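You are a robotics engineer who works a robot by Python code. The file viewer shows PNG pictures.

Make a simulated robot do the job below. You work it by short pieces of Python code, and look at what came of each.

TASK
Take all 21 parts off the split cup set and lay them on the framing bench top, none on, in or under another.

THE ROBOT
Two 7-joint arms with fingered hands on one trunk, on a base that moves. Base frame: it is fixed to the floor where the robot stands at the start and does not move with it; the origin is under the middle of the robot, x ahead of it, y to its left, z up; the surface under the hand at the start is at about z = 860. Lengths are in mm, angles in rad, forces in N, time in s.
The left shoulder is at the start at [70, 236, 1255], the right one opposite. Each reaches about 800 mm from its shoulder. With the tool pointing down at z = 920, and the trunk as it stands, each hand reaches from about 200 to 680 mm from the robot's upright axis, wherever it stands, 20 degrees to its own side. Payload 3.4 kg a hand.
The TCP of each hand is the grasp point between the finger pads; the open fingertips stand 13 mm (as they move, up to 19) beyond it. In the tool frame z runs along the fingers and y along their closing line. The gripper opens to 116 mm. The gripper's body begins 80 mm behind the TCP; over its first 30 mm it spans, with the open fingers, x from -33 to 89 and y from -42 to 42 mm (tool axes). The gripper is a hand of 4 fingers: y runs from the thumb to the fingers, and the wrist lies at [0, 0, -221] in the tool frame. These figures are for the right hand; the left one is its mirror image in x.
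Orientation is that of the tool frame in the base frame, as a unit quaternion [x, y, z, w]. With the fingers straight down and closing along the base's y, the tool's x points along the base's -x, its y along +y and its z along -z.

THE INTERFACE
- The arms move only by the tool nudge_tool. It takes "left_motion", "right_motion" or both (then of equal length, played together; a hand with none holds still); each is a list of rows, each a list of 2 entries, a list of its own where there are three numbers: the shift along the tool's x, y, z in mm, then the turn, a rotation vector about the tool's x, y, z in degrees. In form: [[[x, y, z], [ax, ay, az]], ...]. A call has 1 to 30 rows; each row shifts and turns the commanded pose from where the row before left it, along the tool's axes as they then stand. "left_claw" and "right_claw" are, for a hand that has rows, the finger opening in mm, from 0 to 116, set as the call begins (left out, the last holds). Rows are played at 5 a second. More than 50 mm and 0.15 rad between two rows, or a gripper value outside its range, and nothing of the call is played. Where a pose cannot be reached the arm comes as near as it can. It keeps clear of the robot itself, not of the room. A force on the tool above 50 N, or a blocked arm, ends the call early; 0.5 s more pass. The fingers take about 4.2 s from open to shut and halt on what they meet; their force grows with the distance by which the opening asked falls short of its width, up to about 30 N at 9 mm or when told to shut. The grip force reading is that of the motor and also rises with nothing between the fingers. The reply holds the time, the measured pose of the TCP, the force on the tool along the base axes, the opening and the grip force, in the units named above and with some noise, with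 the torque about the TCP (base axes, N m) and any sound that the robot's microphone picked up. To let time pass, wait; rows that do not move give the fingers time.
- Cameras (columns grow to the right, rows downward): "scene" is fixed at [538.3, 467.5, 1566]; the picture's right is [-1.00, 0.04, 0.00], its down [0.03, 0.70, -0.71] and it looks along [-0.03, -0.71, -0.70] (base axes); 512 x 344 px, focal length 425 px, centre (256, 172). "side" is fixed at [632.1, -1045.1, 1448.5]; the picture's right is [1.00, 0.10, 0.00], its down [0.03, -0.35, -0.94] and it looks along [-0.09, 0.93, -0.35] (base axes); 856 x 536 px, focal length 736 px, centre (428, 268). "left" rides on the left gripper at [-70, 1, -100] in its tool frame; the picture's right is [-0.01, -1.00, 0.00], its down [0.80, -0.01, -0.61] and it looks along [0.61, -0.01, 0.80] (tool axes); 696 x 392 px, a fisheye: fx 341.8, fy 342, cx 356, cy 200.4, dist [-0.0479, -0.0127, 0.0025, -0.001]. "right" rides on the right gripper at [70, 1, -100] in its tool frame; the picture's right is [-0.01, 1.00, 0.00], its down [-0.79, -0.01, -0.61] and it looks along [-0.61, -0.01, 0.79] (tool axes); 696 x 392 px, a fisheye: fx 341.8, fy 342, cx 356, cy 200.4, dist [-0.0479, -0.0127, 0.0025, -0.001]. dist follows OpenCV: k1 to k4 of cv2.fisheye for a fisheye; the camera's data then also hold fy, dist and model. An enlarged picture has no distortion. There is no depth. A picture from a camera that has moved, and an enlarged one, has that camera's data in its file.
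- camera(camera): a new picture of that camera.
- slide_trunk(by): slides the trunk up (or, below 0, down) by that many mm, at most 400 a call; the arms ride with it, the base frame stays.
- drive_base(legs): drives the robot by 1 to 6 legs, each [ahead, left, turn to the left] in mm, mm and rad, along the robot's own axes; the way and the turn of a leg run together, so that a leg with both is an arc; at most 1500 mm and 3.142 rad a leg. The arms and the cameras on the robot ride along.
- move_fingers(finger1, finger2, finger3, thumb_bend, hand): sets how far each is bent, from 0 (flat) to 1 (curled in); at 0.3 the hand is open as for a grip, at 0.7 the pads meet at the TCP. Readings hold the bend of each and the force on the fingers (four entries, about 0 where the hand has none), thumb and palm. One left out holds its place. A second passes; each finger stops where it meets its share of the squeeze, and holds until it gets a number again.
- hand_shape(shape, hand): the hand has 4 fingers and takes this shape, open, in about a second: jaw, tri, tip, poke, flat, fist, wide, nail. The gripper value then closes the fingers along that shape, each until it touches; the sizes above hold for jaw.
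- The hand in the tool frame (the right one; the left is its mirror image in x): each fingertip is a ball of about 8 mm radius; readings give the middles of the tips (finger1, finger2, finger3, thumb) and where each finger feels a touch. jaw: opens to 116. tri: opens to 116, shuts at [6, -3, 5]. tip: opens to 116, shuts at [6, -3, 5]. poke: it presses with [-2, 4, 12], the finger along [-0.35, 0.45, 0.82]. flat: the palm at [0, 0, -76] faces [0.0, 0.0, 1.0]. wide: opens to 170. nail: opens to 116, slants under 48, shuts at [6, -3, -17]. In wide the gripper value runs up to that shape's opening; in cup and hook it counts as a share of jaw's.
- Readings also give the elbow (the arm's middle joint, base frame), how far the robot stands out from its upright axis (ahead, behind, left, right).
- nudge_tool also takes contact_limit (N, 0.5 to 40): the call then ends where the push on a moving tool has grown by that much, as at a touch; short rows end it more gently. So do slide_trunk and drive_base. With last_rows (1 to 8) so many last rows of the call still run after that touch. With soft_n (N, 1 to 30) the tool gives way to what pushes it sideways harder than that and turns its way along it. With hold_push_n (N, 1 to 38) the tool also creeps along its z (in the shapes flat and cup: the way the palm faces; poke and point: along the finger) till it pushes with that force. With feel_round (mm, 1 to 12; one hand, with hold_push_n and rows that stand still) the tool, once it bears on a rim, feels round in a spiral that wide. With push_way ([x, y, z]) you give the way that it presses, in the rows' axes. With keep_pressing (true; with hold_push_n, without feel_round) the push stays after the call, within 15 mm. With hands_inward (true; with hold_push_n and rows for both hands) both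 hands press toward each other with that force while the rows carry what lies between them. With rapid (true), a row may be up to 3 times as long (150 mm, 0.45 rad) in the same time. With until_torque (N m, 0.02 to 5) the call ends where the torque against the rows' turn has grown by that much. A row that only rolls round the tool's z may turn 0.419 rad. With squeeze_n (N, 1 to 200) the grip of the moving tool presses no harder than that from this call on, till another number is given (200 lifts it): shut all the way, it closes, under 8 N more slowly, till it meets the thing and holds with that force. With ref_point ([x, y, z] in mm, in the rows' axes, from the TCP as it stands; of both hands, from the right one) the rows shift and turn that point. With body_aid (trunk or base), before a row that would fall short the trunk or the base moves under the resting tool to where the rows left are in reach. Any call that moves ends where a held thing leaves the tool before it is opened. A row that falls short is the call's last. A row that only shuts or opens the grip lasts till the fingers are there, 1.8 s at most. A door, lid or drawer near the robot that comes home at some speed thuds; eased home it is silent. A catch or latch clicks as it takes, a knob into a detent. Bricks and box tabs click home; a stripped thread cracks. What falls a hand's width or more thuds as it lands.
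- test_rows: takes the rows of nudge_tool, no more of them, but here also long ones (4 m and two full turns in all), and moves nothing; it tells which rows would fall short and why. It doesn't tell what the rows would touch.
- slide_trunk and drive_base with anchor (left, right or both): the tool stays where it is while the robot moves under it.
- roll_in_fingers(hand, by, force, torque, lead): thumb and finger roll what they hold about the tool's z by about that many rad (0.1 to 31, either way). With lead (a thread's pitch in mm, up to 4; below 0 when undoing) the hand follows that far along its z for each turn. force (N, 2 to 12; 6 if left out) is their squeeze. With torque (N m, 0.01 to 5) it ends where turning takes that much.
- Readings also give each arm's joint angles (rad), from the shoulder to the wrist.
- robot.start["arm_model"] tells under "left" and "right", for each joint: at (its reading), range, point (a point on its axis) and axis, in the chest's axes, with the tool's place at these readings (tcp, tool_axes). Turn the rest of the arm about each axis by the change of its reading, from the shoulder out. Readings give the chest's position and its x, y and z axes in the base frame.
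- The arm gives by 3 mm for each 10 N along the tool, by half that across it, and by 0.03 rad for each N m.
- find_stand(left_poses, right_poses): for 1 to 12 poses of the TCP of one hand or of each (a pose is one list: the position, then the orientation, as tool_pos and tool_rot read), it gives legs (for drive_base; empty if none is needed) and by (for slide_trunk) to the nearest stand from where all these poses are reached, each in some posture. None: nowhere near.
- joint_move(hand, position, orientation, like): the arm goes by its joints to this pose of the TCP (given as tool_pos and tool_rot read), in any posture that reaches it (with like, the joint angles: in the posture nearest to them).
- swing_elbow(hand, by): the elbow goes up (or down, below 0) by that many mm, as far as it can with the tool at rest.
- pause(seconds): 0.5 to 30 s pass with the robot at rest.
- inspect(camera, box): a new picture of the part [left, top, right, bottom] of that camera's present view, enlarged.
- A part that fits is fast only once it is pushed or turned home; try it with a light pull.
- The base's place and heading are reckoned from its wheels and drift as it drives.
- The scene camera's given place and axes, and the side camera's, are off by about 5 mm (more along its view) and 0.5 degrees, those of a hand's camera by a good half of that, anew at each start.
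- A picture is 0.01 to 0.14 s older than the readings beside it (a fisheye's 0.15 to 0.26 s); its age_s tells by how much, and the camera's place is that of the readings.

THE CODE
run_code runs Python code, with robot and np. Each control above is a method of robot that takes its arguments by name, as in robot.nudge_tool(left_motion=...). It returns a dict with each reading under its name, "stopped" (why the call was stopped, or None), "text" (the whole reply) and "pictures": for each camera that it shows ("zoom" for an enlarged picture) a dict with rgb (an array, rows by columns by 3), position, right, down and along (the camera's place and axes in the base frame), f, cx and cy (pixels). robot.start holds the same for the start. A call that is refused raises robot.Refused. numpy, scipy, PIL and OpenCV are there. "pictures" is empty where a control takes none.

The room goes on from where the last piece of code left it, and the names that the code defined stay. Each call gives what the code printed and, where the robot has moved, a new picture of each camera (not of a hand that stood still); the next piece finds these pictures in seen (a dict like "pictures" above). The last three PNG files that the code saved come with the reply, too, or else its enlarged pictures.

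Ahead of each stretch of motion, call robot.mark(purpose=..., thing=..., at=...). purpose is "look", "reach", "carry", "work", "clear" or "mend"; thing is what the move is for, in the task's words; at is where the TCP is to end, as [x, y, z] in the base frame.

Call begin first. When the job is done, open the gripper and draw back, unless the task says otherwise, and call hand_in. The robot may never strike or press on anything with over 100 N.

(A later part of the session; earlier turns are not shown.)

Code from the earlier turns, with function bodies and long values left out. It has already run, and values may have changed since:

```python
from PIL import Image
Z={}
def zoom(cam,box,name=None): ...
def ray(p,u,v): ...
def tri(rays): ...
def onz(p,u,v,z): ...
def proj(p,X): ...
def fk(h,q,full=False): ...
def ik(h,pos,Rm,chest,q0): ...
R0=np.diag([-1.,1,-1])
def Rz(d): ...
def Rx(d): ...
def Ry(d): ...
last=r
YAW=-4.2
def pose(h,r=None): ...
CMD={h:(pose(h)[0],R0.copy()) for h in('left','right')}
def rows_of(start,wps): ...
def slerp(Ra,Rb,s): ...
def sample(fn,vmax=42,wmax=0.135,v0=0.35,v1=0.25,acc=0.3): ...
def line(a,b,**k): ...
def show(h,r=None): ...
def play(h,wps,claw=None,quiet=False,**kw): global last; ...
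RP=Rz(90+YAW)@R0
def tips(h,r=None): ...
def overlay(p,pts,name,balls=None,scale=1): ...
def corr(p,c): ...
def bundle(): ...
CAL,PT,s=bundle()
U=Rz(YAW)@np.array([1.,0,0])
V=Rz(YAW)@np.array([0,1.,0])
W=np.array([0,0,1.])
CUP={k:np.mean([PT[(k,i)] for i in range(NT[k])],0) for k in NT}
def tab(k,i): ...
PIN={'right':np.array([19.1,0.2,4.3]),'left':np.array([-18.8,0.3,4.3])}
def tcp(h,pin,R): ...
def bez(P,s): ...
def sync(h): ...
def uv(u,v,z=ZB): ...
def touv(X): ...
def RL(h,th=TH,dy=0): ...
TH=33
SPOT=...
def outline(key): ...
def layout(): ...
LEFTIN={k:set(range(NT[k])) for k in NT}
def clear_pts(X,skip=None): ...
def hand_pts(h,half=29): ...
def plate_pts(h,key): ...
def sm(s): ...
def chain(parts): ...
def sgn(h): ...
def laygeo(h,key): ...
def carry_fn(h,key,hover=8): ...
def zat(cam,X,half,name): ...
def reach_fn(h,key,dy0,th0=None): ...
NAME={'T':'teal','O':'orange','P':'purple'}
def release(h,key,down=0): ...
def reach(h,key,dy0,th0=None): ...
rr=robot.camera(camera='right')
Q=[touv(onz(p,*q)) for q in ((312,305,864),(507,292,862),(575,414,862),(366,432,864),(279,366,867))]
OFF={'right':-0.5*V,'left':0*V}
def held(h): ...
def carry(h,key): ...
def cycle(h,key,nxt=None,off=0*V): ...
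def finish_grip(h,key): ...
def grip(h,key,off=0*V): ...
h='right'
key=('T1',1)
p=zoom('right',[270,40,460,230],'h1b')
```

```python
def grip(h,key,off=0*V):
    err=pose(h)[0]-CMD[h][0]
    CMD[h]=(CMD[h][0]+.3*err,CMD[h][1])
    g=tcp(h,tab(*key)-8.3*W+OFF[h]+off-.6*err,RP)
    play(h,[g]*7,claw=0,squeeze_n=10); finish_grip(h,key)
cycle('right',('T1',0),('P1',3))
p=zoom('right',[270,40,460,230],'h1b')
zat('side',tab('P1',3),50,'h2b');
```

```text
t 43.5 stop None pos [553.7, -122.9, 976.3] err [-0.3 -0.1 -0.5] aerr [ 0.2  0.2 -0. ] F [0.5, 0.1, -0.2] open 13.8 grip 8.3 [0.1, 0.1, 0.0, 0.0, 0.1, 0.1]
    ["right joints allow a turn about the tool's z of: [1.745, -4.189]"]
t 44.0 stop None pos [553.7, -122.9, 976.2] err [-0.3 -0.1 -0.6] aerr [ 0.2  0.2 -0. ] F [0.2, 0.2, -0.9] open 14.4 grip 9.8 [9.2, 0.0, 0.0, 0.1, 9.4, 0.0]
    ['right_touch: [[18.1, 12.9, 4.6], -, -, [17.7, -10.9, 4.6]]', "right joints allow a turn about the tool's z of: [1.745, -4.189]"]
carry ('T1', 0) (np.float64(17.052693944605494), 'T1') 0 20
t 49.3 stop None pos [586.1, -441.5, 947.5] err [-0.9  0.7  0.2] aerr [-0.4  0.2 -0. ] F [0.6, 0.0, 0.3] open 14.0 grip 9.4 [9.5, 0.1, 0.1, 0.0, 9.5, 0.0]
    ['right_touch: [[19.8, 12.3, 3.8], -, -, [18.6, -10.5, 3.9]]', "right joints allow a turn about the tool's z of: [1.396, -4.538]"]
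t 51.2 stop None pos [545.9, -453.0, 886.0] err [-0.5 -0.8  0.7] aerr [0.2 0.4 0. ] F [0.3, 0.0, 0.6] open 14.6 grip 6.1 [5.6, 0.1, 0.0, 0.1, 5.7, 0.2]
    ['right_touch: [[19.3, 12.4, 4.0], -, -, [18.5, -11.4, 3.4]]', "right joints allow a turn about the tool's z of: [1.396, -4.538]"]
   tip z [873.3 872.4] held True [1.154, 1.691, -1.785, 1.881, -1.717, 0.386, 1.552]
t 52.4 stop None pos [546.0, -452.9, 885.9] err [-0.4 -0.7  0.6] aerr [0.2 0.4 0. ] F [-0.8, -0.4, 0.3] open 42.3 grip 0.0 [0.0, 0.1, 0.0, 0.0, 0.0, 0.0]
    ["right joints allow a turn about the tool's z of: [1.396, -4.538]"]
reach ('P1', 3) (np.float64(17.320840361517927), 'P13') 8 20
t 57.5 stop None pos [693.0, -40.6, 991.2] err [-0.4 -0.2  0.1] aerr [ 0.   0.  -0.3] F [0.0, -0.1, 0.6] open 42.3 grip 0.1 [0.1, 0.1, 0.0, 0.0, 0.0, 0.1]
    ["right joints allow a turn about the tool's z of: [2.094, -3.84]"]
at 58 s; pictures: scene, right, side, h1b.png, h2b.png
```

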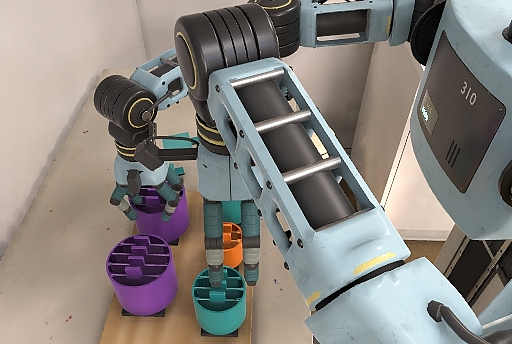

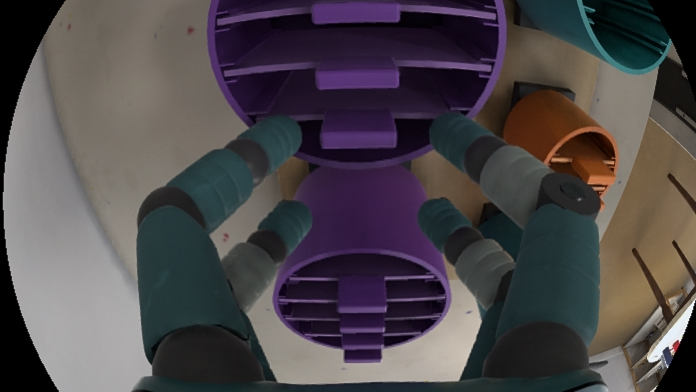

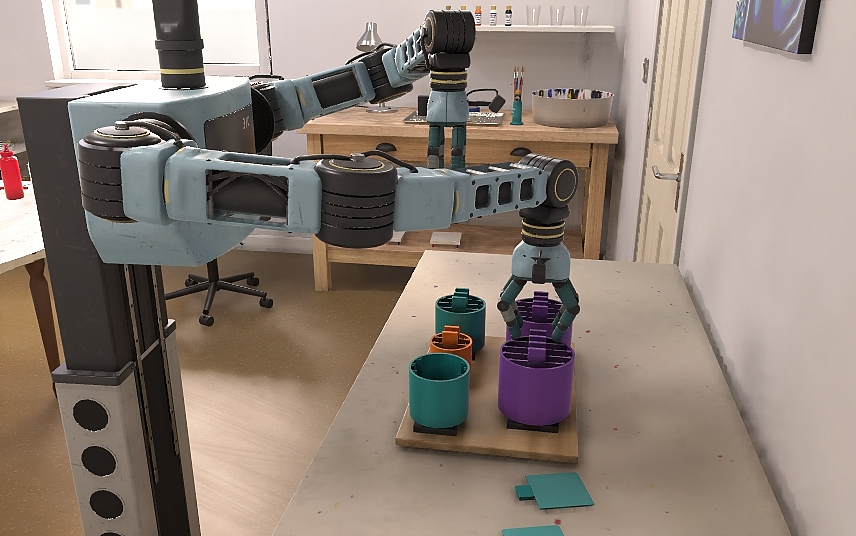

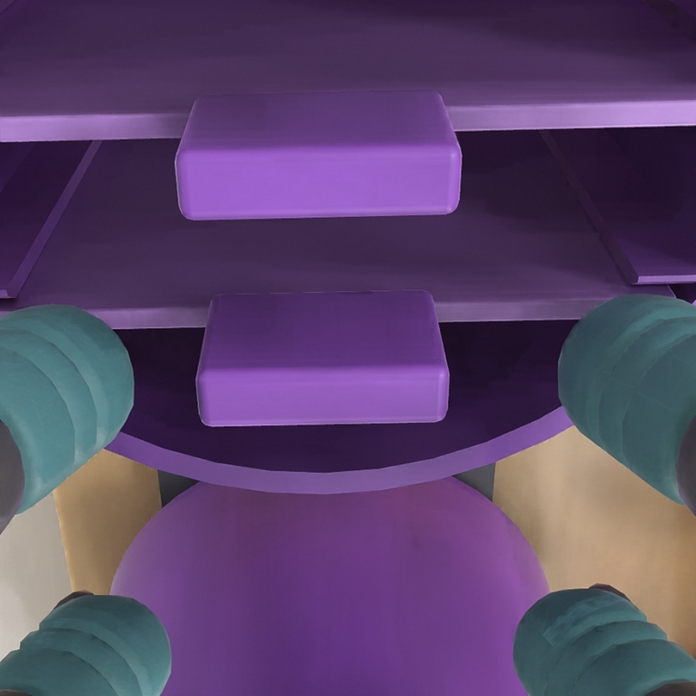

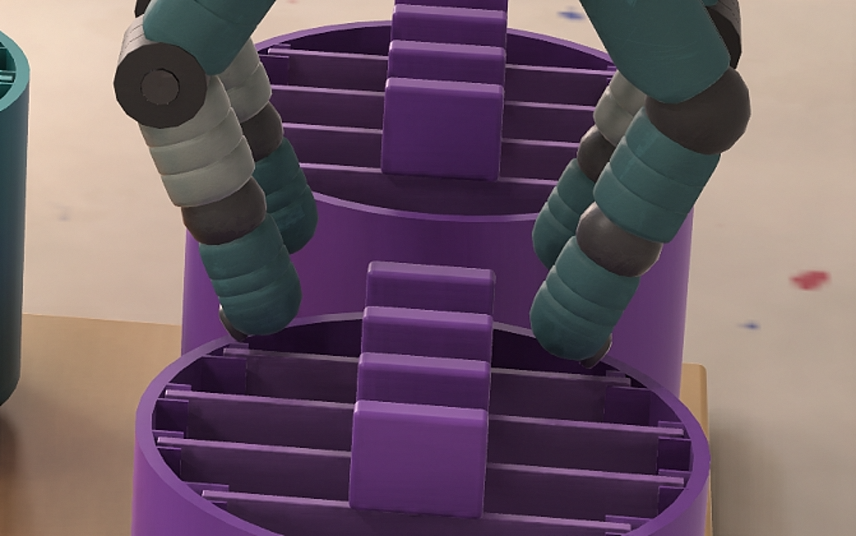

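```python
CUP['P1']=CUP['P1']+1.9*U-.7*V; CUP['P2']=CUP['P2']+1.6*U-.5*V
def play(h,wps,claw=None,quiet=False,**kw):
    global last
    a={h+'_motion':rows_of(CMD[h],wps)}
    if claw is not None: a[h+'_claw']=claw
    last=r=robot.nudge_tool(**a,**kw)
    CMD[h]=(np.array(wps[-1][0],float),wps[-1][1])
    ex=[l for l in r['text'].split('\n') if not l.startswith(('left','right','time_s','trunk travel','robot x','stands out','chest '))]
    print('  t',r['time_s'],r['stopped'],'err',pose(h)[0]-CMD[h][0],'F',r[h+'_contact_force'],'open',r[h+'_opening'],r[h+'_finger forces'],ex or '')
    if r['stopped']: CMD[h]=pose(h)
    return r
cycle('right',('P1',3),('P1',2))
p=zoom('right',[270,40,460,230],'h1b')
zat('side',uv(790,-200),110,'h2b');
```

```text
t 59.6 None err [-0.1  0.3  0.3] F [-0.3, 0.1, -0.9] open 12.3 [4.8, 0.0, 0.1, 0.0, 4.9, 0.0] 
  t 59.9 None err [-0.2  0.3  0.3] F [0.8, -0.8, 0.6] open 12.3 [9.7, 0.1, 0.1, 0.0, 9.7, 0.0] 
carry ('P1', 3) (np.float64(16.32769296136063), 'P12') 8 22
  t 65.4 None err [-1.3 -1.8 -0.9] F [-0.8, -0.4, -0.3] open 12.4 [9.9, 0.0, 0.1, 0.0, 9.8, 0.0] 
  t 67.9 None err [-1.8 -0.9  0.8] F [0.9, -0.7, 0.1] open 12.2 [6.3, 0.0, 0.1, 0.1, 6.5, 0.1] 
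   tip z [872.8 873. ] held True [1.206, 0.641, -1.541, 1.026, -1.868, 0.695, 1.815]
  t 69.0 None err [-1.8 -1.   0.5] F [-0.3, 0.2, 0.0] open 41.6 [0.0, 0.1, 0.0, 0.0, 0.0, 0.0] 
reach ('P1', 2) (np.float64(18.573768720535792), 'P12') 16 18
  t 73.9 None err [ 1.2 -1.6 -0.1] F [0.1, -0.1, 0.2] open 41.4 [0.0, 0.0, 0.1, 0.0, 0.0, 0.0]
at 74 s; pictures: scene, right, side, h1b.png, h2b.png
```

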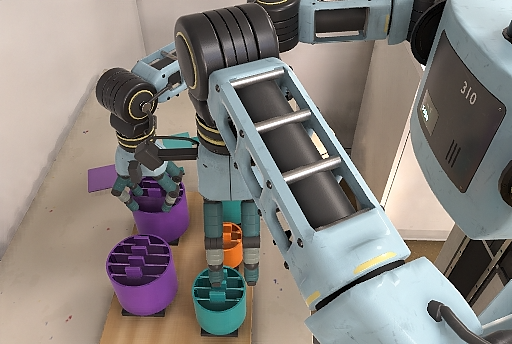

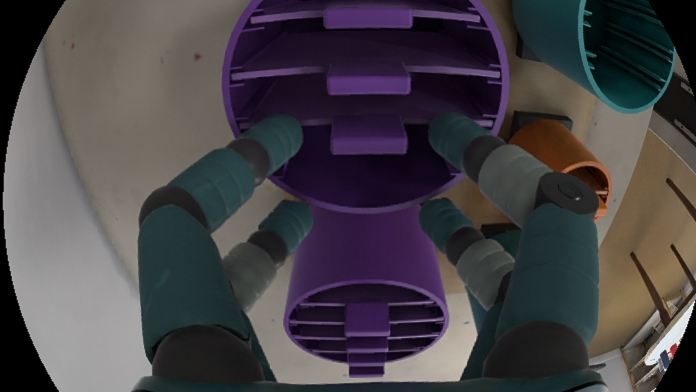

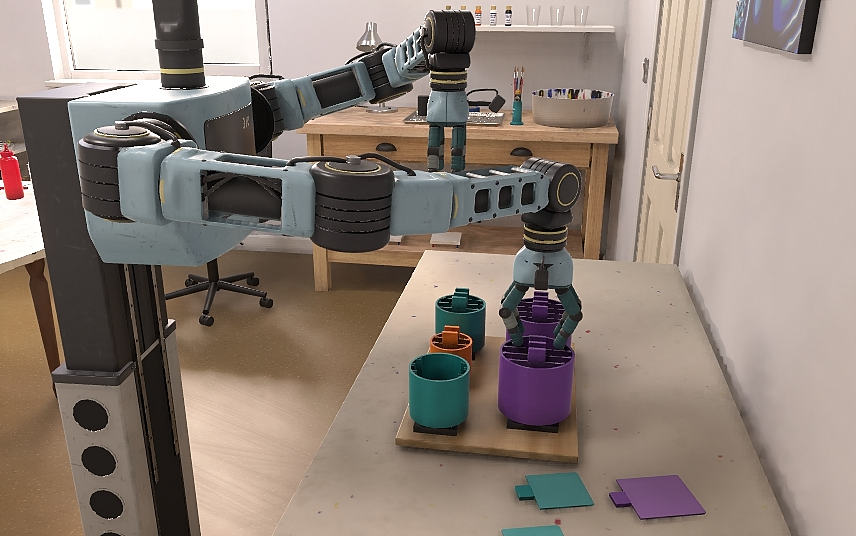

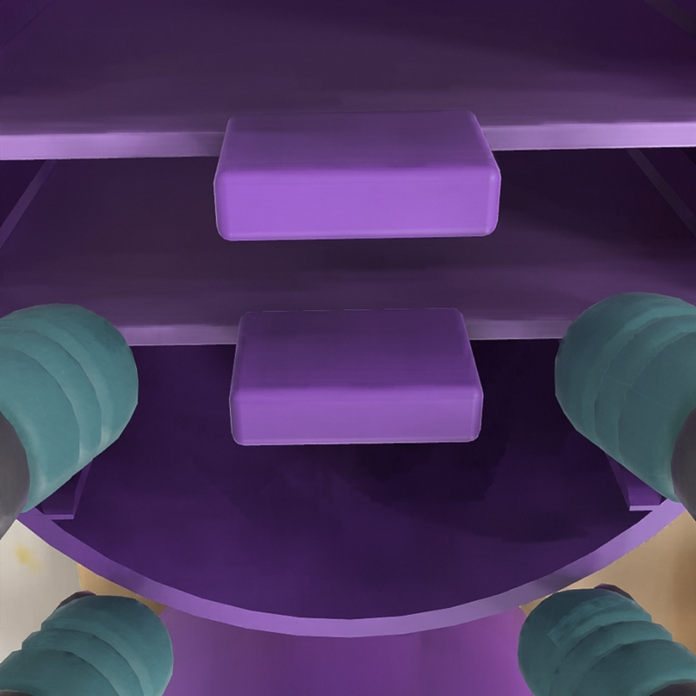

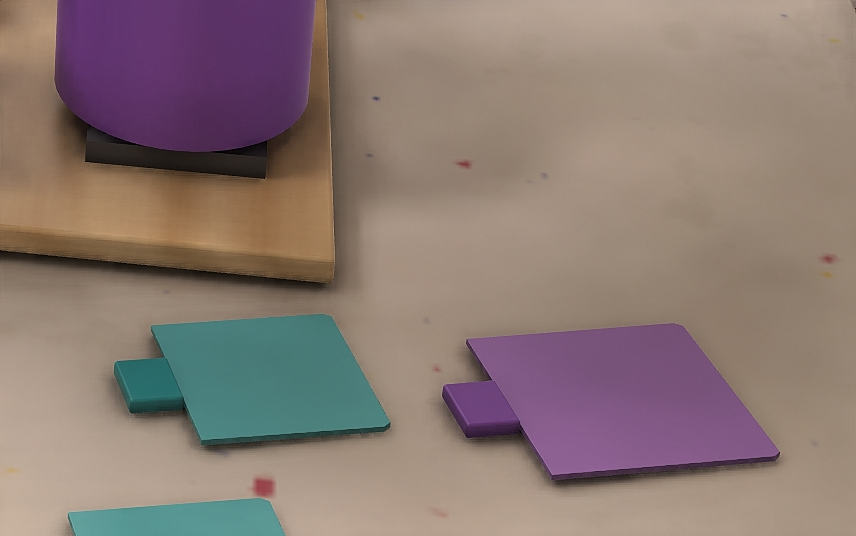

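```python
def grip(h,key,off=0*V):
    err=pose(h)[0]-CMD[h][0]
    CMD[h]=(CMD[h][0]+.25*err,CMD[h][1])
    g=tcp(h,tab(*key)-8.3*W+OFF[h]+off-.6*err,RP)
    play(h,[g]*8,claw=0,squeeze_n=10); finish_grip(h,key)
cycle('right',('P1',2),('P1',1))
p=zoom('right',[270,40,460,230],'h1b')
cycle('right',('P1',1),('P1',0))
p=zoom('right',[270,40,460,230],'h2b')
```

```text
t 76.1 None err [-0.4 -0.  -0.5] F [0.2, 0.5, 0.7] open 14.1 [9.2, 0.1, 0.1, 0.0, 9.3, 0.0] 
carry ('P1', 2) (np.float64(12.920685471210888), 'P11') 0 22
  t 81.7 None err [-0.6 -1.1 -1.7] F [0.2, 1.1, 0.7] open 14.1 [9.6, 0.0, 0.0, 0.0, 9.7, 0.1] 
  t 84.0 None err [-1.4  0.7 -0.7] F [-0.1, 0.5, -0.7] open 13.5 [6.1, 0.0, 0.1, 0.0, 6.1, 0.0] 
   tip z [870.7 871. ] held True [1.112, 0.843, -1.405, 0.962, -1.611, 0.681, 1.377]
  t 85.3 None err [-1.2  1.  -0.8] F [-0.5, -0.4, -0.4] open 43.0 [0.0, 0.1, 0.0, 0.1, 0.0, 0.1] 
reach ('P1', 1) (np.float64(17.16211682104568), 'P11') 8 18
  t 90.2 None err [-0.4 -1.1 -0.5] F [0.5, -0.1, -0.1] open 42.9 [0.0, 0.0, 0.0, 0.0, 0.1, 0.0] 
  t 93.9 None err [-0.2 -0.8 -0.2] F [0.8, 1.4, -0.5] open 13.9 [8.4, 0.1, 0.0, 0.0, 8.3, 0.0] 
carry ('P1', 1) (np.float64(12.528371499335499), 'P10') 0 23
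  t 99.8 None err [-0.7  0.1 -1. ] F [-0.7, -0.1, 0.8] open 14.5 [9.4, 0.0, 0.1, 0.0, 9.5, 0.0] 
  t 102.2 None err [-0.9  0.3  0.6] F [-0.4, 0.1, -0.7] open 12.7 [5.5, 0.1, 0.0, 0.0, 5.4, 0.1] 
   tip z [872.4 871.6] held True [1.038, 1.302, -1.484, 1.278, -1.314, 0.579, 1.121]
  t 103.4 None err [-1.   0.2  0.5] F [0.2, 0.2, -0.2] open 41.6 [0.0, 0.1, 0.0, 0.0, 0.0, 0.0] 
reach ('P1', 0) (np.float64(15.832329756899586), 'P10') 0 19
  t 108.4 None err [-0.5  0.4  1. ] F [-0.1, 0.0, 0.3] open 41.6 [0.0, 0.1, 0.1, 0.1, 0.0, 0.0]
at 108 s; pictures: scene, right, side, h1b.png, h2b.png
```

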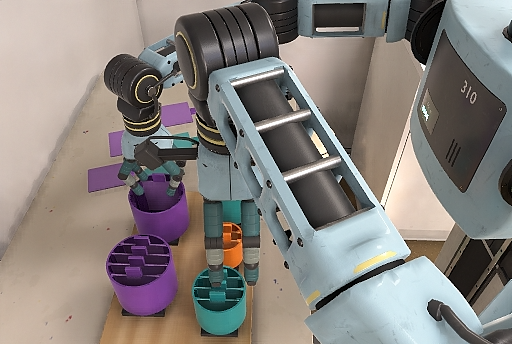

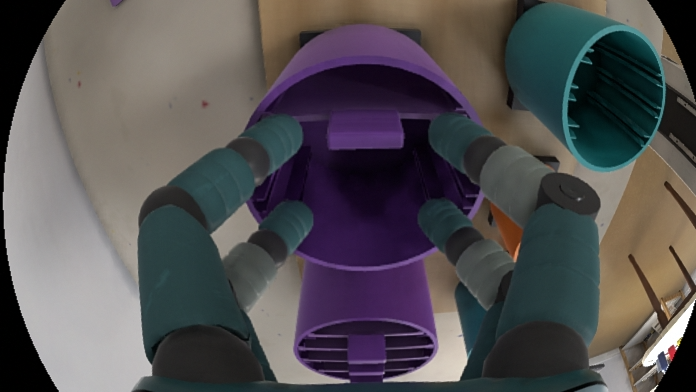

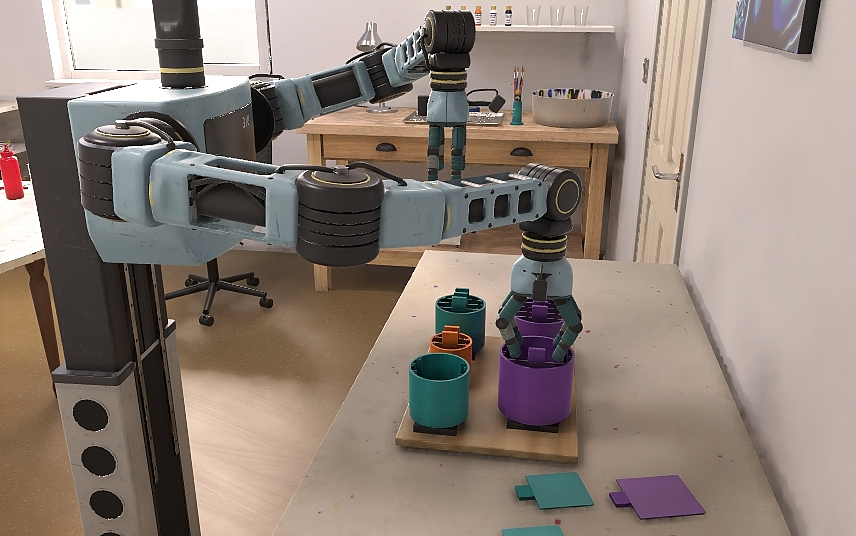

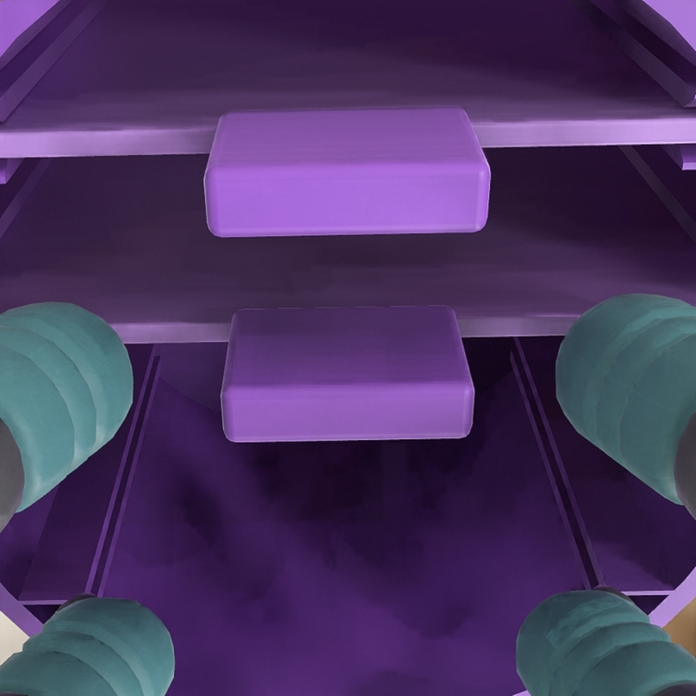

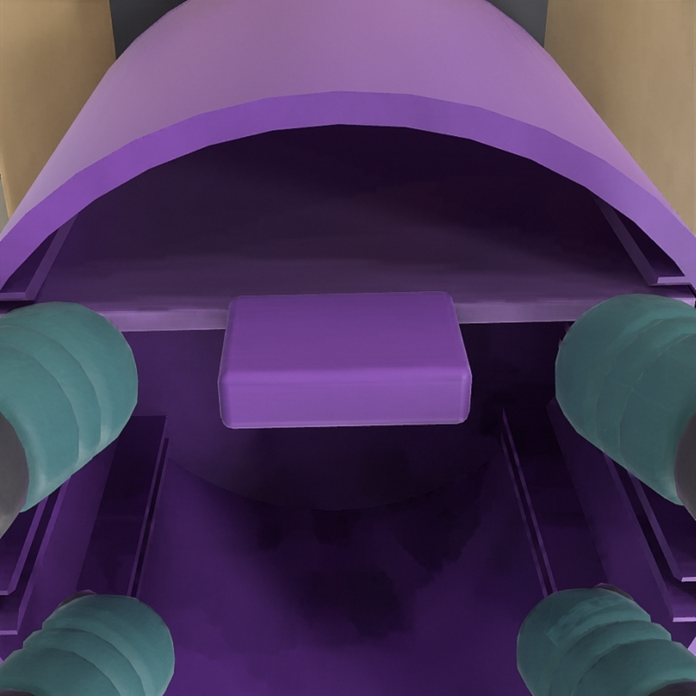

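```python
cycle('right',('P1',0))
print(last['left_tool_pos'],last['left_tool_rot'])
CMD['left']=(0.5*pose('left')[0]+0.5*np.array([543.4,154.8,1176.6]),R0.copy())
def resample(fn,n,**k):
    for f in np.linspace(1,.05,400):
        w=sample(fn,vmax=40*f,wmax=.135*f,**k)
        if len(w)>=n: break
    assert len(w)==n,(len(w),n); return w
def play2(wl,wr,cl=None,cr=None,**kw):
    global last
    a=dict(left_motion=rows_of(CMD['left'],wl),right_motion=rows_of(CMD['right'],wr))
    if cl is not None:a['left_claw']=cl
    if cr is not None:a['right_claw']=cr
    last=r=robot.nudge_tool(**a,**kw); CMD['left']=wl[-1]; CMD['right']=wr[-1]
    for h in('left','right'):
        show(h)
        if r['stopped']: CMD[h]=pose(h)
    return r
def goto_fn(h,pin,dy0,dy1,th0=None,rise=70):
    th0=TH if th0 is None else th0
    p0=CMD[h][0]+CMD[h][1]@PIN[h]
    return lambda s:tcp(h,bez([p0,p0+rise*W,pin],s),RL(h,th0*(1-sm((s-.03)/.9)),dy0+(dy1-dy0)*sm((s-.03)/.97)))
fl,c,extra=reach_fn('left',('T2',0),-180-YAW,0); print(c,extra)
fr=goto_fn('right',uv(565,-260,1010),18,90,rise=130)
wl=resample(fl,19,acc=.13,v1=.08); wr=resample(fr,19,acc=.2)
print(robot.test_rows(left_motion=rows_of(CMD['left'],wl),right_motion=rows_of(CMD['right'],wr))['text'])
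robot.mark(purpose='reach',thing='teal divider',at=wl[-1][0].tolist())
play2(wl,wr,42,42)
print(last['left_fingertips'])
p=zoom('left',[262,40,452,230],'h1b')
zat('side',tab('T2',0),50,'h2b');
zat('scene',uv(730,-360),85,'h3b');
```

```text
t 110.7 None err [ 0.5 -0.9 -0.4] F [0.1, 0.1, -0.2] open 10.3 [2.7, 0.0, 0.0, 0.0, 2.6, 0.0] 
  t 111.1 None err [ 0.5 -1.  -0.5] F [-0.5, 0.2, 0.7] open 11.0 [8.7, 0.0, 0.1, 0.1, 8.6, 0.0] 
carry ('P1', 0) (np.float64(17.049216291439734), 'P1') 0 23
  t 116.9 None err [ 0.2  0.2 -2.6] F [0.2, 0.0, 0.2] open 11.0 [9.5, 0.0, 0.0, 0.0, 9.5, 0.0] 
  t 119.4 None err [ 1.2 -0.1 -0.4] F [0.0, 0.7, 0.3] open 11.3 [5.5, 0.0, 0.0, 0.0, 5.6, 0.1] 
   tip z [871.1 871. ] held True [1.07, 1.644, -1.705, 1.461, -0.892, 0.483, 0.665]
  t 120.5 None err [ 1.1  0.  -0.6] F [0.1, 0.8, 0.0] open 42.1 [0.0, 0.1, 0.0, 0.1, 0.0, 0.1] 
[543.9, 153.8, 1175.9] [0.001, 1.0, 0.001, 0.0]
(np.float64(16.38590553502436), 'T20') 0
every row is in reach
left fingertips at the last pose, as now bent (base frame): [[501.0, 94.0, 972.0], [498.0, 56.0, 972.0], [630.0, 46.0, 972.0], [633.0, 84.0, 972.0]]
right fingertips at the last pose, as now bent (base frame): [[515.0, -298.0, 1009.0], [518.0, -260.0, 1009.0], [576.0, -265.0, 1009.0], [573.0, -301.0, 1009.0]]
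t 125.6 stop None pos [565.4, 72.3, 978.3] err [-2.3  3.   1.5] aerr [ 0.2  0.1 -0.1] F [0.4, -0.2, -0.4] open 40.8 grip 0.0 [0.0, 0.1, 0.0, 0.0, 0.0, 0.0]
    ["left joints allow a turn about the tool's z of: [4.014, -1.745]", "right joints allow a turn about the tool's z of: [2.094, -3.84]"]
t 125.6 stop None pos [545.2, -279.7, 1014.5] err [-0.8  1.9  0.2] aerr [-0.2  0.2 -0.1] F [-0.1, -0.6, -0.1] open 41.6 grip 0.0 [0.0, 0.1, 0.0, 0.0, 0.0, 0.0]
    ["left joints allow a turn about the tool's z of: [4.014, -1.745]", "right joints allow a turn about the tool's z of: [2.094, -3.84]"]
[[-19.3, 29.4, 5.1], [18.6, 29.0, 4.5], [18.5, -29.1, 5.2], [-18.3, -29.0, 4.3]]
at 126 s; pictures: scene, right, left, side, h1b.png, h2b.png, h3b.png
```

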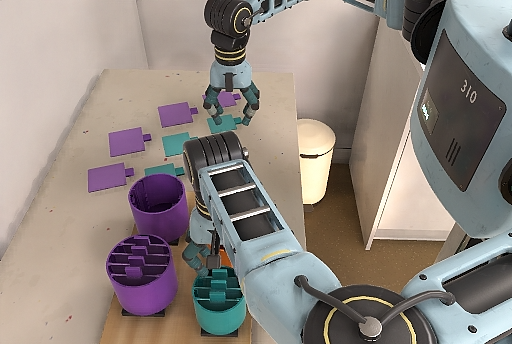

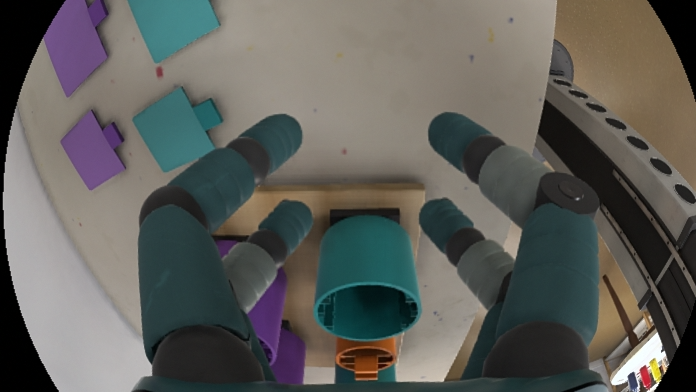

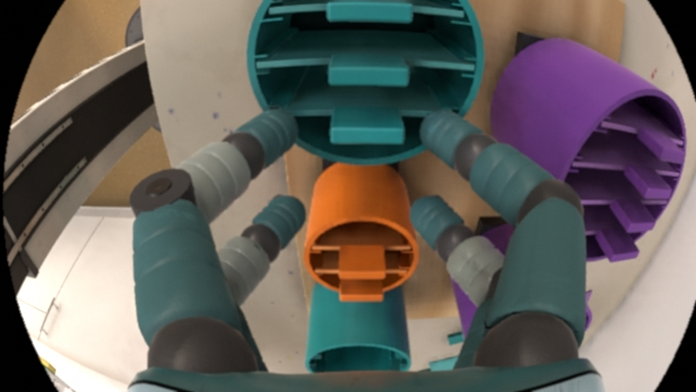

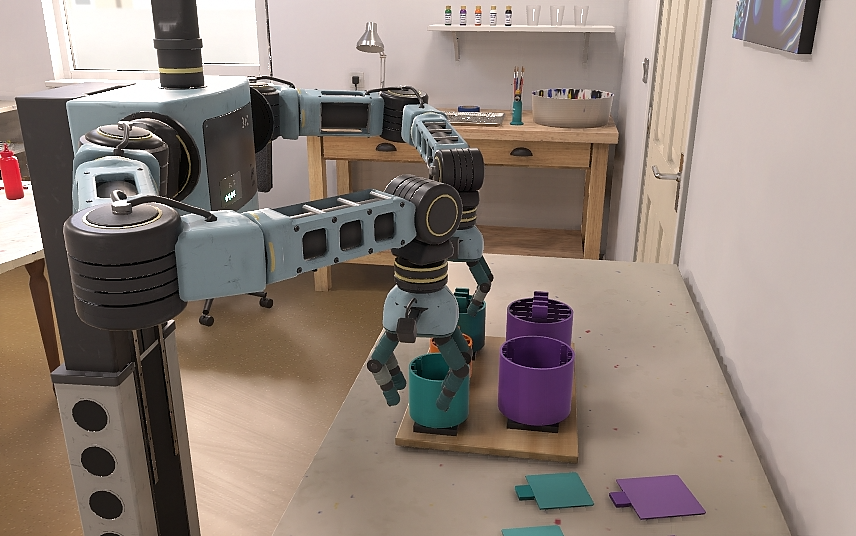

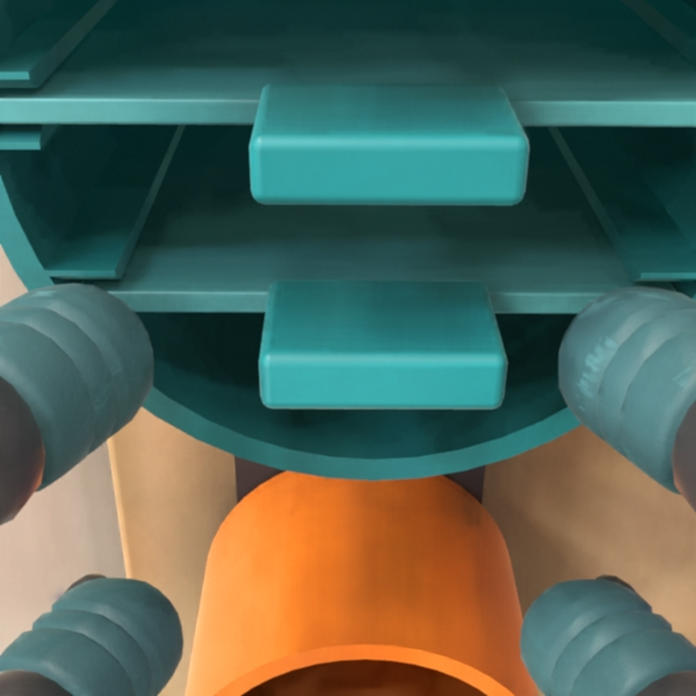

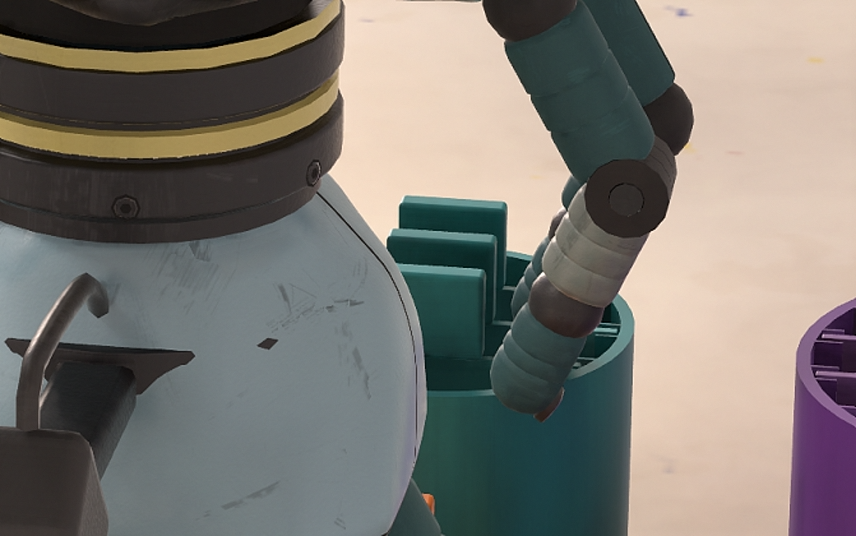

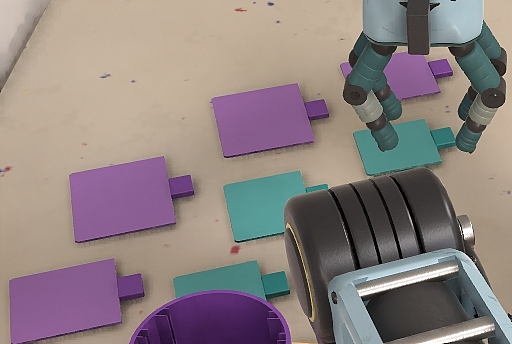

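```python
CUP['T2']=CUP['T2']+2.6*V; CUP['P2']=CUP['P2']+2.6*V
g=tcp('left',tab('T2',0)-8.3*W,RP)
CMD['left']=(g[0]-(2.5*U+.6*V-1.7*W),RP)
h='left'; key=('T2',0)
play(h,[g]*8,claw=0,squeeze_n=10); finish_grip(h,key); print(last.get('left_touch'),last['left_fingertips'])
p=zoom('left',[262,40,452,230],'h1b')
carry(h,key)
p=robot.camera(camera='left')['pictures']['left']; Image.fromarray(p['rgb']).save('h2b.png')
release(h,key); assert last[h+'_opening']>30
reach(h,('T2',1),SPOT[key][2])
p=zoom('left',[262,40,452,230],'h3b')
```

```text
t 127.8 None err [ 0.4 -1.1 -0.7] F [-0.1, 0.1, -0.2] open 13.4 [9.4, 0.1, 0.1, 0.0, 9.4, 0.0] 
[[-19.2, 12.1, 4.1], None, None, [-18.8, -11.6, 3.3]] [[-19.7, 17.7, 6.1], [18.7, 5.8, 3.6], [19.1, -5.1, 4.1], [-19.5, -16.5, 3.8]]
carry ('T2', 0) (np.float64(15.83480814963102), 'T22') 8 20
  t 132.9 None err [-0.5 -0.3 -1.3] F [0.0, 1.0, -0.5] open 13.0 [9.8, 0.0, 0.0, 0.0, 9.7, 0.0] 
  t 135.1 None err [ 1.3 -1.5  0.1] F [-0.1, -0.3, 0.7] open 13.0 [6.8, 0.0, 0.1, 0.1, 7.5, 0.0] 
   tip z [871.9 871. ] held True [1.148, 1.216, -1.705, 1.995, -2.339, 0.667, 2.264]
  t 137.4 None err [ 1.1 -1.6 -0.2] F [-1.0, -0.8, 0.6] open 41.5 [0.0, 0.0, 0.1, 0.1, 0.7, 0.1] 
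reach ('T2', 1) (np.float64(18.63228969339435), 'T22') 16 18
  t 142.3 None err [-1.  -2.4 -1.7] F [-0.4, -0.7, 1.2] open 42.3 [0.0, 0.0, 0.1, 0.1, 0.0, 0.1]
at 142 s; pictures: scene, left, side, h1b.png, h2b.png, h3b.png
```

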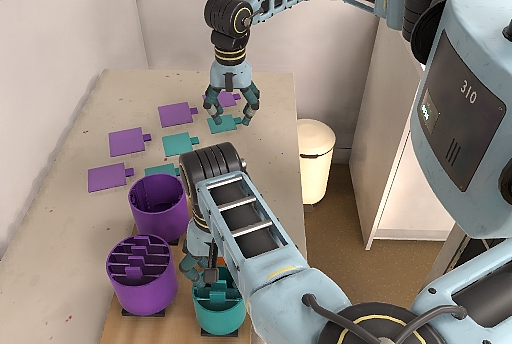

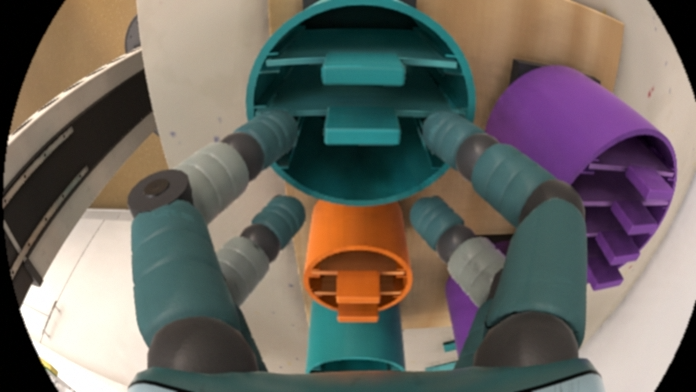

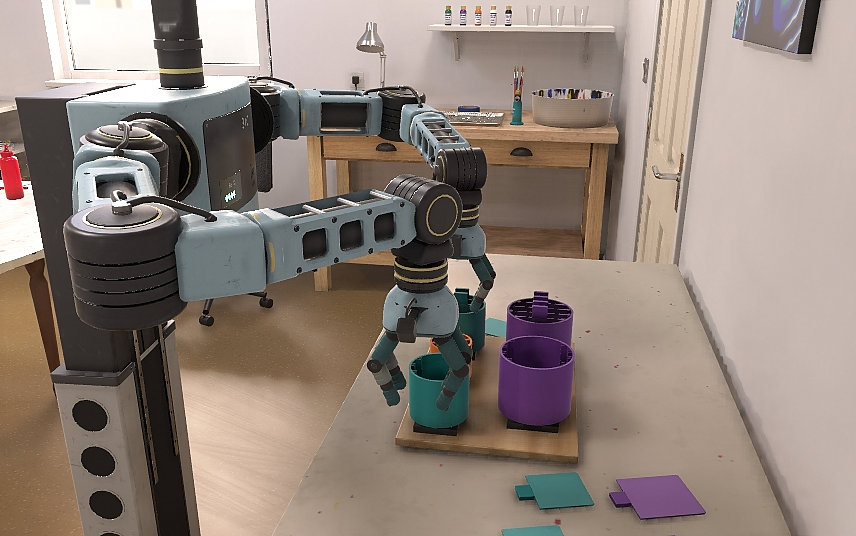

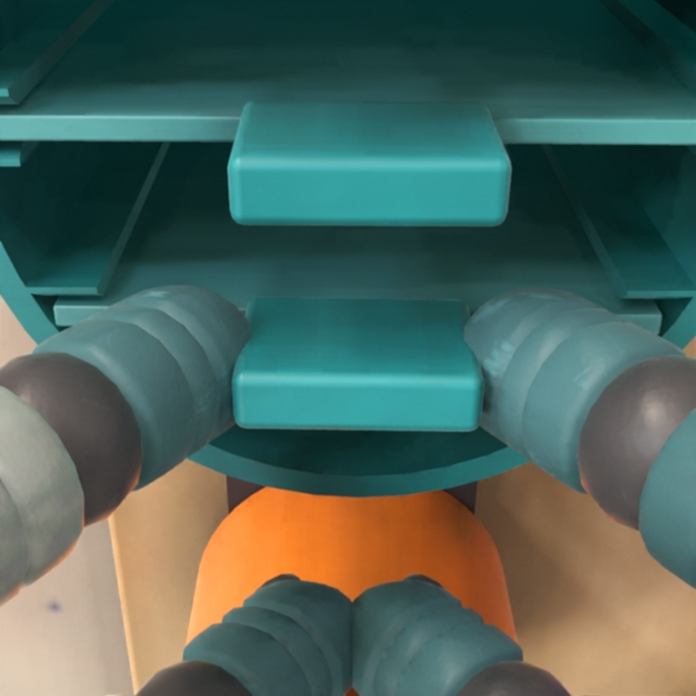

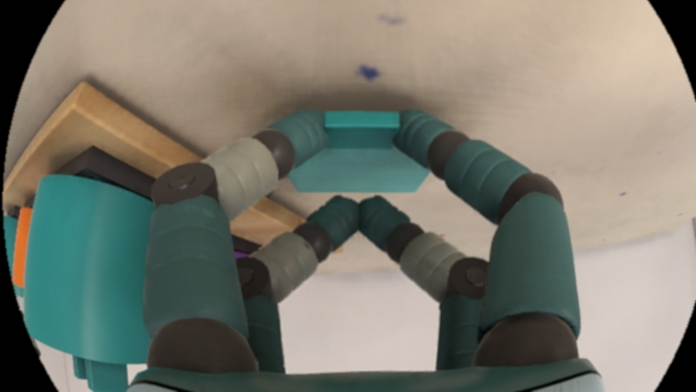

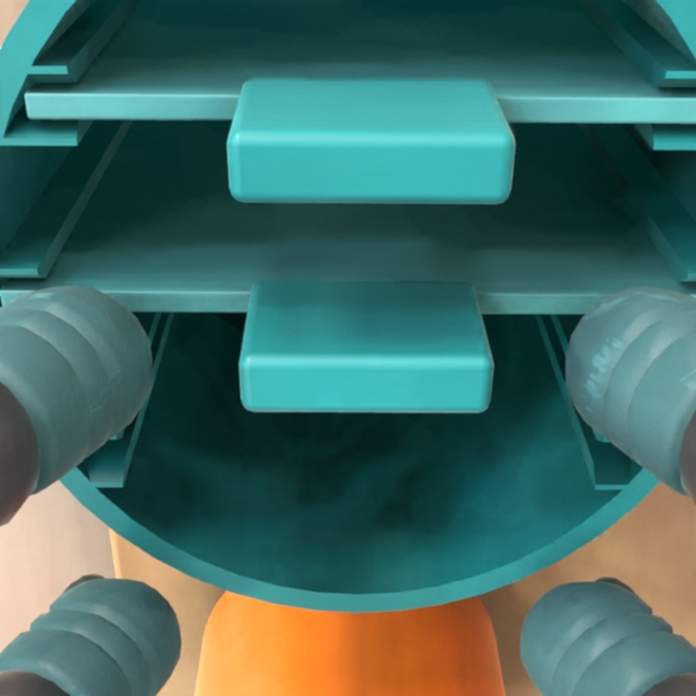

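```python
SPOT[('T2',2)]=(462,565,-20)
def snap(cam,name):
    p=robot.camera(camera=cam)['pictures'][cam]; Z[name]=p; Image.fromarray(p['rgb']).save(name+'.png')
cycle('left',('T2',1),('T2',2))
p=zoom('left',[262,40,452,230],'h1b')
cycle('left',('T2',2),('P2',0))
p=zoom('left',[262,40,452,230],'h2b')
zat('side',uv(620,400),130,'h3b');
```

```text
t 144.5 None err [-0.1 -0.2 -0. ] F [-0.1, 0.2, -0.3] open 16.5 [7.9, 0.0, 0.1, 0.1, 8.1, 0.0] 
carry ('T2', 1) (np.float64(12.516289851714868), 'T22') 0 20
  t 149.7 None err [-0.4  0.8  0.4] F [0.5, -0.8, 0.2] open 16.1 [8.4, 0.0, 0.0, 0.0, 8.4, 0.1] 
  t 151.7 None err [ 0.3 -0.9  0.9] F [0.4, 0.3, -0.5] open 14.7 [5.7, 0.0, 0.0, 0.1, 5.7, 0.0] 
   tip z [872.3 872.3] held True [1.15, 1.414, -1.695, 1.841, -1.887, 0.497, 1.7]
  t 153.0 None err [ 0.2 -1.   0.7] F [-0.1, 0.5, 0.3] open 42.0 [0.0, 0.0, 0.1, 0.0, 0.0, 0.1] 
reach ('T2', 2) (np.float64(17.280673594506812), 'T22') 8 18
  t 157.8 None err [ 1.3  1.1 -0.6] F [0.1, 0.6, -0.2] open 42.4 [0.0, 0.0, 0.0, 0.1, 0.1, 0.0] 
  t 160.1 None err [-0.  -1.7  0. ] F [-0.3, -0.5, -0.4] open 17.6 [7.8, 0.0, 0.0, 0.1, 8.1, 0.1] 
carry ('T2', 2) (np.float64(17.05268246070341), 'T2') 0 21
  t 165.6 None err [ 1.2 -2.6 -0.5] F [0.8, -0.7, -0.1] open 14.7 [8.2, 0.0, 0.0, 0.0, 8.2, 0.1] 
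  t 167.8 None err [ 0.2 -1.2 -0.1] F [0.6, 0.9, -0.6] open 15.5 [5.5, 0.0, 0.0, 0.0, 5.7, 0.1] 
   tip z [870.8 871.6] held True [1.361, 1.761, -1.979, 1.632, -0.963, 0.532, 0.55]
  t 169.2 None err [ 0.2 -1.5 -0.5] F [-0.8, -0.3, -0.2] open 42.8 [0.0, 0.0, 0.1, 0.0, 0.0, 0.0] 
reach ('P2', 0) (np.float64(16.816796074262196), 'P22') 8 22
  t 175.0 None err [-0.3 -1.5  0.4] F [0.9, -0.5, 0.2] open 42.3 [0.0, 0.1, 0.0, 0.1, 0.1, 0.1]
at 175 s; pictures: scene, left, side, h1b.png, h2b.png, h3b.png
```

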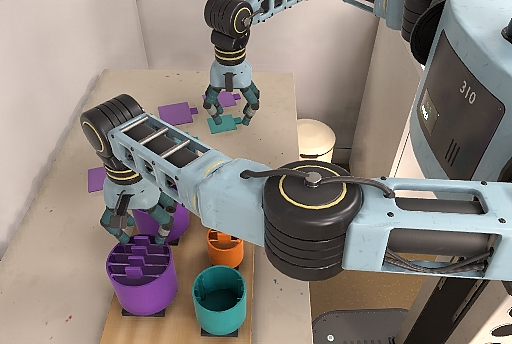

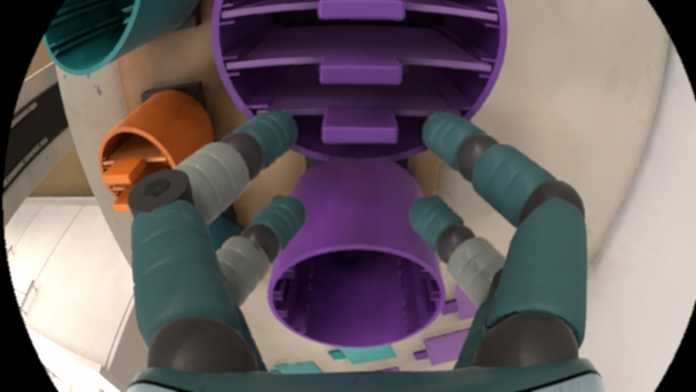

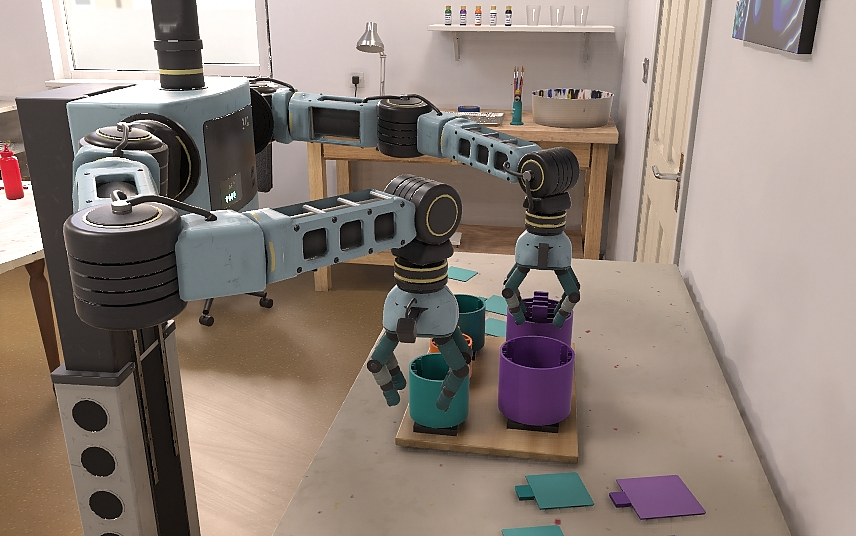

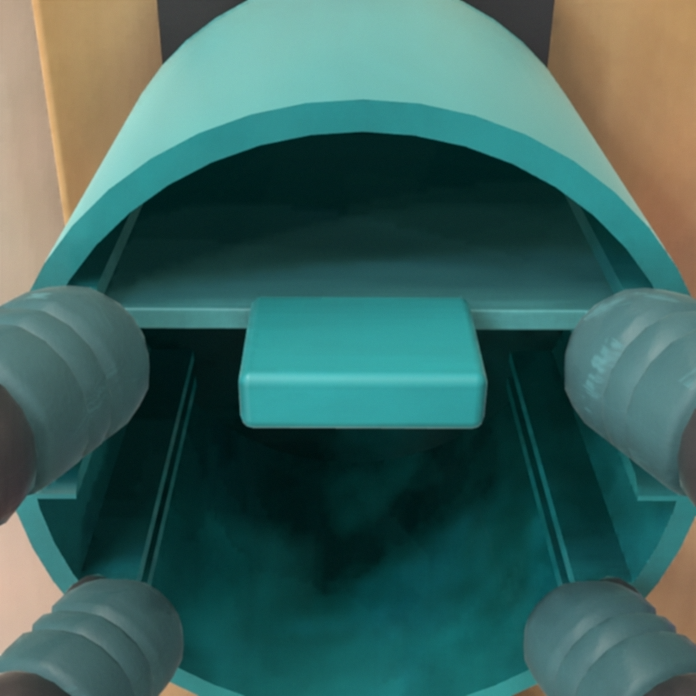

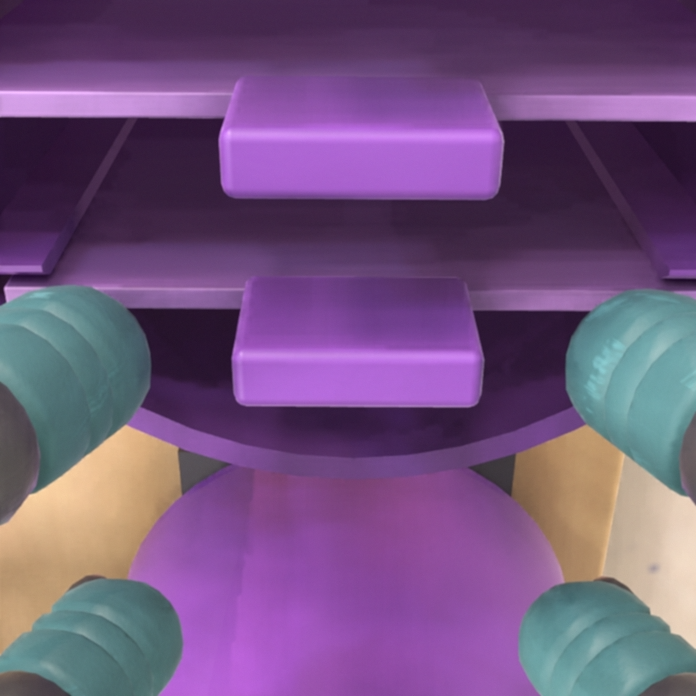

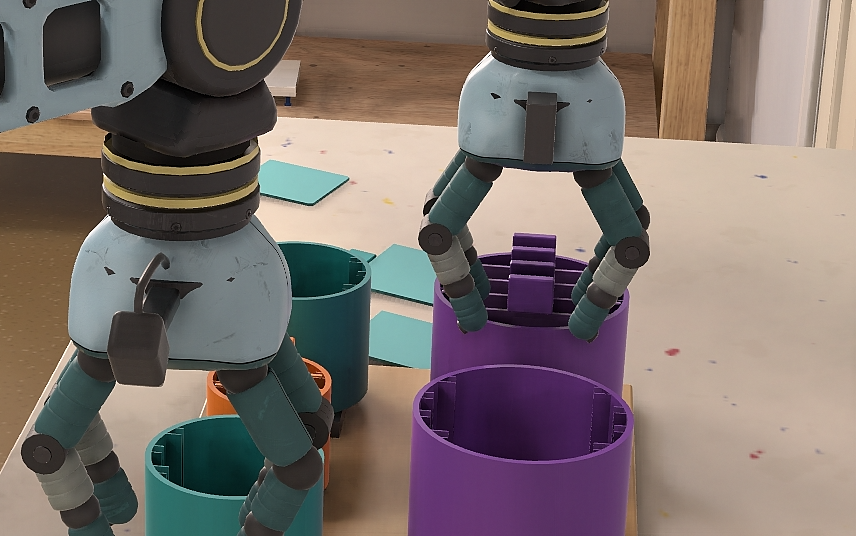

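```python
CUP['P2']=CUP['P2']+.7*V
SPOT[('P2',0)]=(793,256,-18); SPOT[('P2',1)]=(692,353,-18); SPOT[('P2',2)]=(693,484,-18); SPOT[('P2',3)]=(573,525,-18)
layout()
cycle('left',('P2',0),('P2',1))
p=zoom('left',[262,40,452,230],'h1b')
cycle('left',('P2',1),('P2',2))
p=zoom('left',[262,40,452,230],'h2b')
zat('side',uv(700,400),130,'h3b');
```

```text
{('T1', 2): 20, ('T1', 1): 22, ('T1', 0): 24, ('P1', 3): 26, ('P1', 2): 24, ('P1', 1): 27, ('P1', 0): 27, ('O', 1): 20, ('O', 0): 22, ('T2', 0): 18, ('T2', 1): 30, ('T2', 2): 27, ('P2', 0): 20, ('P2', 1): 20, ('P2', 2): 21, ('P2', 3): 21, 'O': 34, 'T1': 34, 'P1': 24, 'T2': 35, 'P2': 30, 'board': 18}
  t 177.3 None err [-0.1 -1.5 -0.5] F [0.4, 0.6, 0.1] open 16.5 [8.4, 0.1, 0.1, 0.0, 8.5, 0.1] 
carry ('P2', 0) (np.float64(16.13409874911637), 'P21') 8 22
  t 183.0 None err [ 1.5 -0.3 -1.3] F [0.4, 0.2, -0.2] open 16.5 [8.6, 0.1, 0.1, 0.1, 8.6, 0.0] 
  t 186.0 None err [ 0.1 -2.7 -0.6] F [0.1, 0.1, 0.0] open 15.0 [5.8, 0.1, 0.1, 0.0, 5.7, 0.1] 
   tip z [871.7 869.9] held True [1.26, 0.449, -1.632, 0.85, -1.691, 0.663, 1.625]
  t 187.5 None err [-0.1 -3.  -0.6] F [0.8, -0.1, 0.5] open 42.0 [0.1, 0.0, 0.1, 0.0, 0.0, 0.0] 
reach ('P2', 1) (np.float64(16.563821827018952), 'P23') 16 18
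  t 192.6 None err [-0.1 -1.1 -1.9] F [-1.0, 0.1, 0.4] open 42.2 [0.0, 0.0, 0.0, 0.1, 0.1, 0.0] 
  t 194.8 None err [ 0.4 -0.6 -0.6] F [0.7, 0.2, -0.1] open 19.0 [0.1, 0.0, 0.0, 0.0, 0.0, 0.1] 
  t 195.8 None err [ 0.4 -0.6 -0.7] F [0.5, -0.2, -0.5] open 14.0 [4.2, 0.1, 0.0, 0.0, 4.1, 0.0] 
  t 196.2 None err [ 0.4 -0.6 -0.8] F [0.1, -0.3, -0.6] open 14.6 [8.4, 0.0, 0.1, 0.1, 8.2, 0.0] 
carry ('P2', 1) (np.float64(12.733095991286325), 'P22') 0 21
  t 201.6 None err [ 1.3 -1.4 -2.2] F [-0.1, 0.5, -1.0] open 12.8 [8.4, 0.0, 0.1, 0.0, 8.3, 0.0] 
  t 203.9 None err [ 1.8 -0.2 -0.2] F [0.7, 0.4, 0.3] open 13.8 [5.2, 0.1, 0.1, 0.0, 5.3, 0.0] 
   tip z [871.3 872.5] held True [1.251, 0.974, -1.693, 1.421, -1.796, 0.593, 1.728]
  t 205.1 None err [ 1.7 -0.2 -0.2] F [-0.8, 0.0, -0.6] open 42.3 [0.0, 0.0, 0.1, 0.0, 0.0, 0.0] 
reach ('P2', 2) (np.float64(17.30314761961524), 'P22') 8 18
  t 210.0 None err [-0.1 -1.7  0.2] F [-0.6, 0.6, 0.3] open 42.3 [0.1, 0.0, 0.0, 0.1, 0.0, 0.0]
at 210 s; pictures: scene, left, side, h1b.png, h2b.png, h3b.png
```

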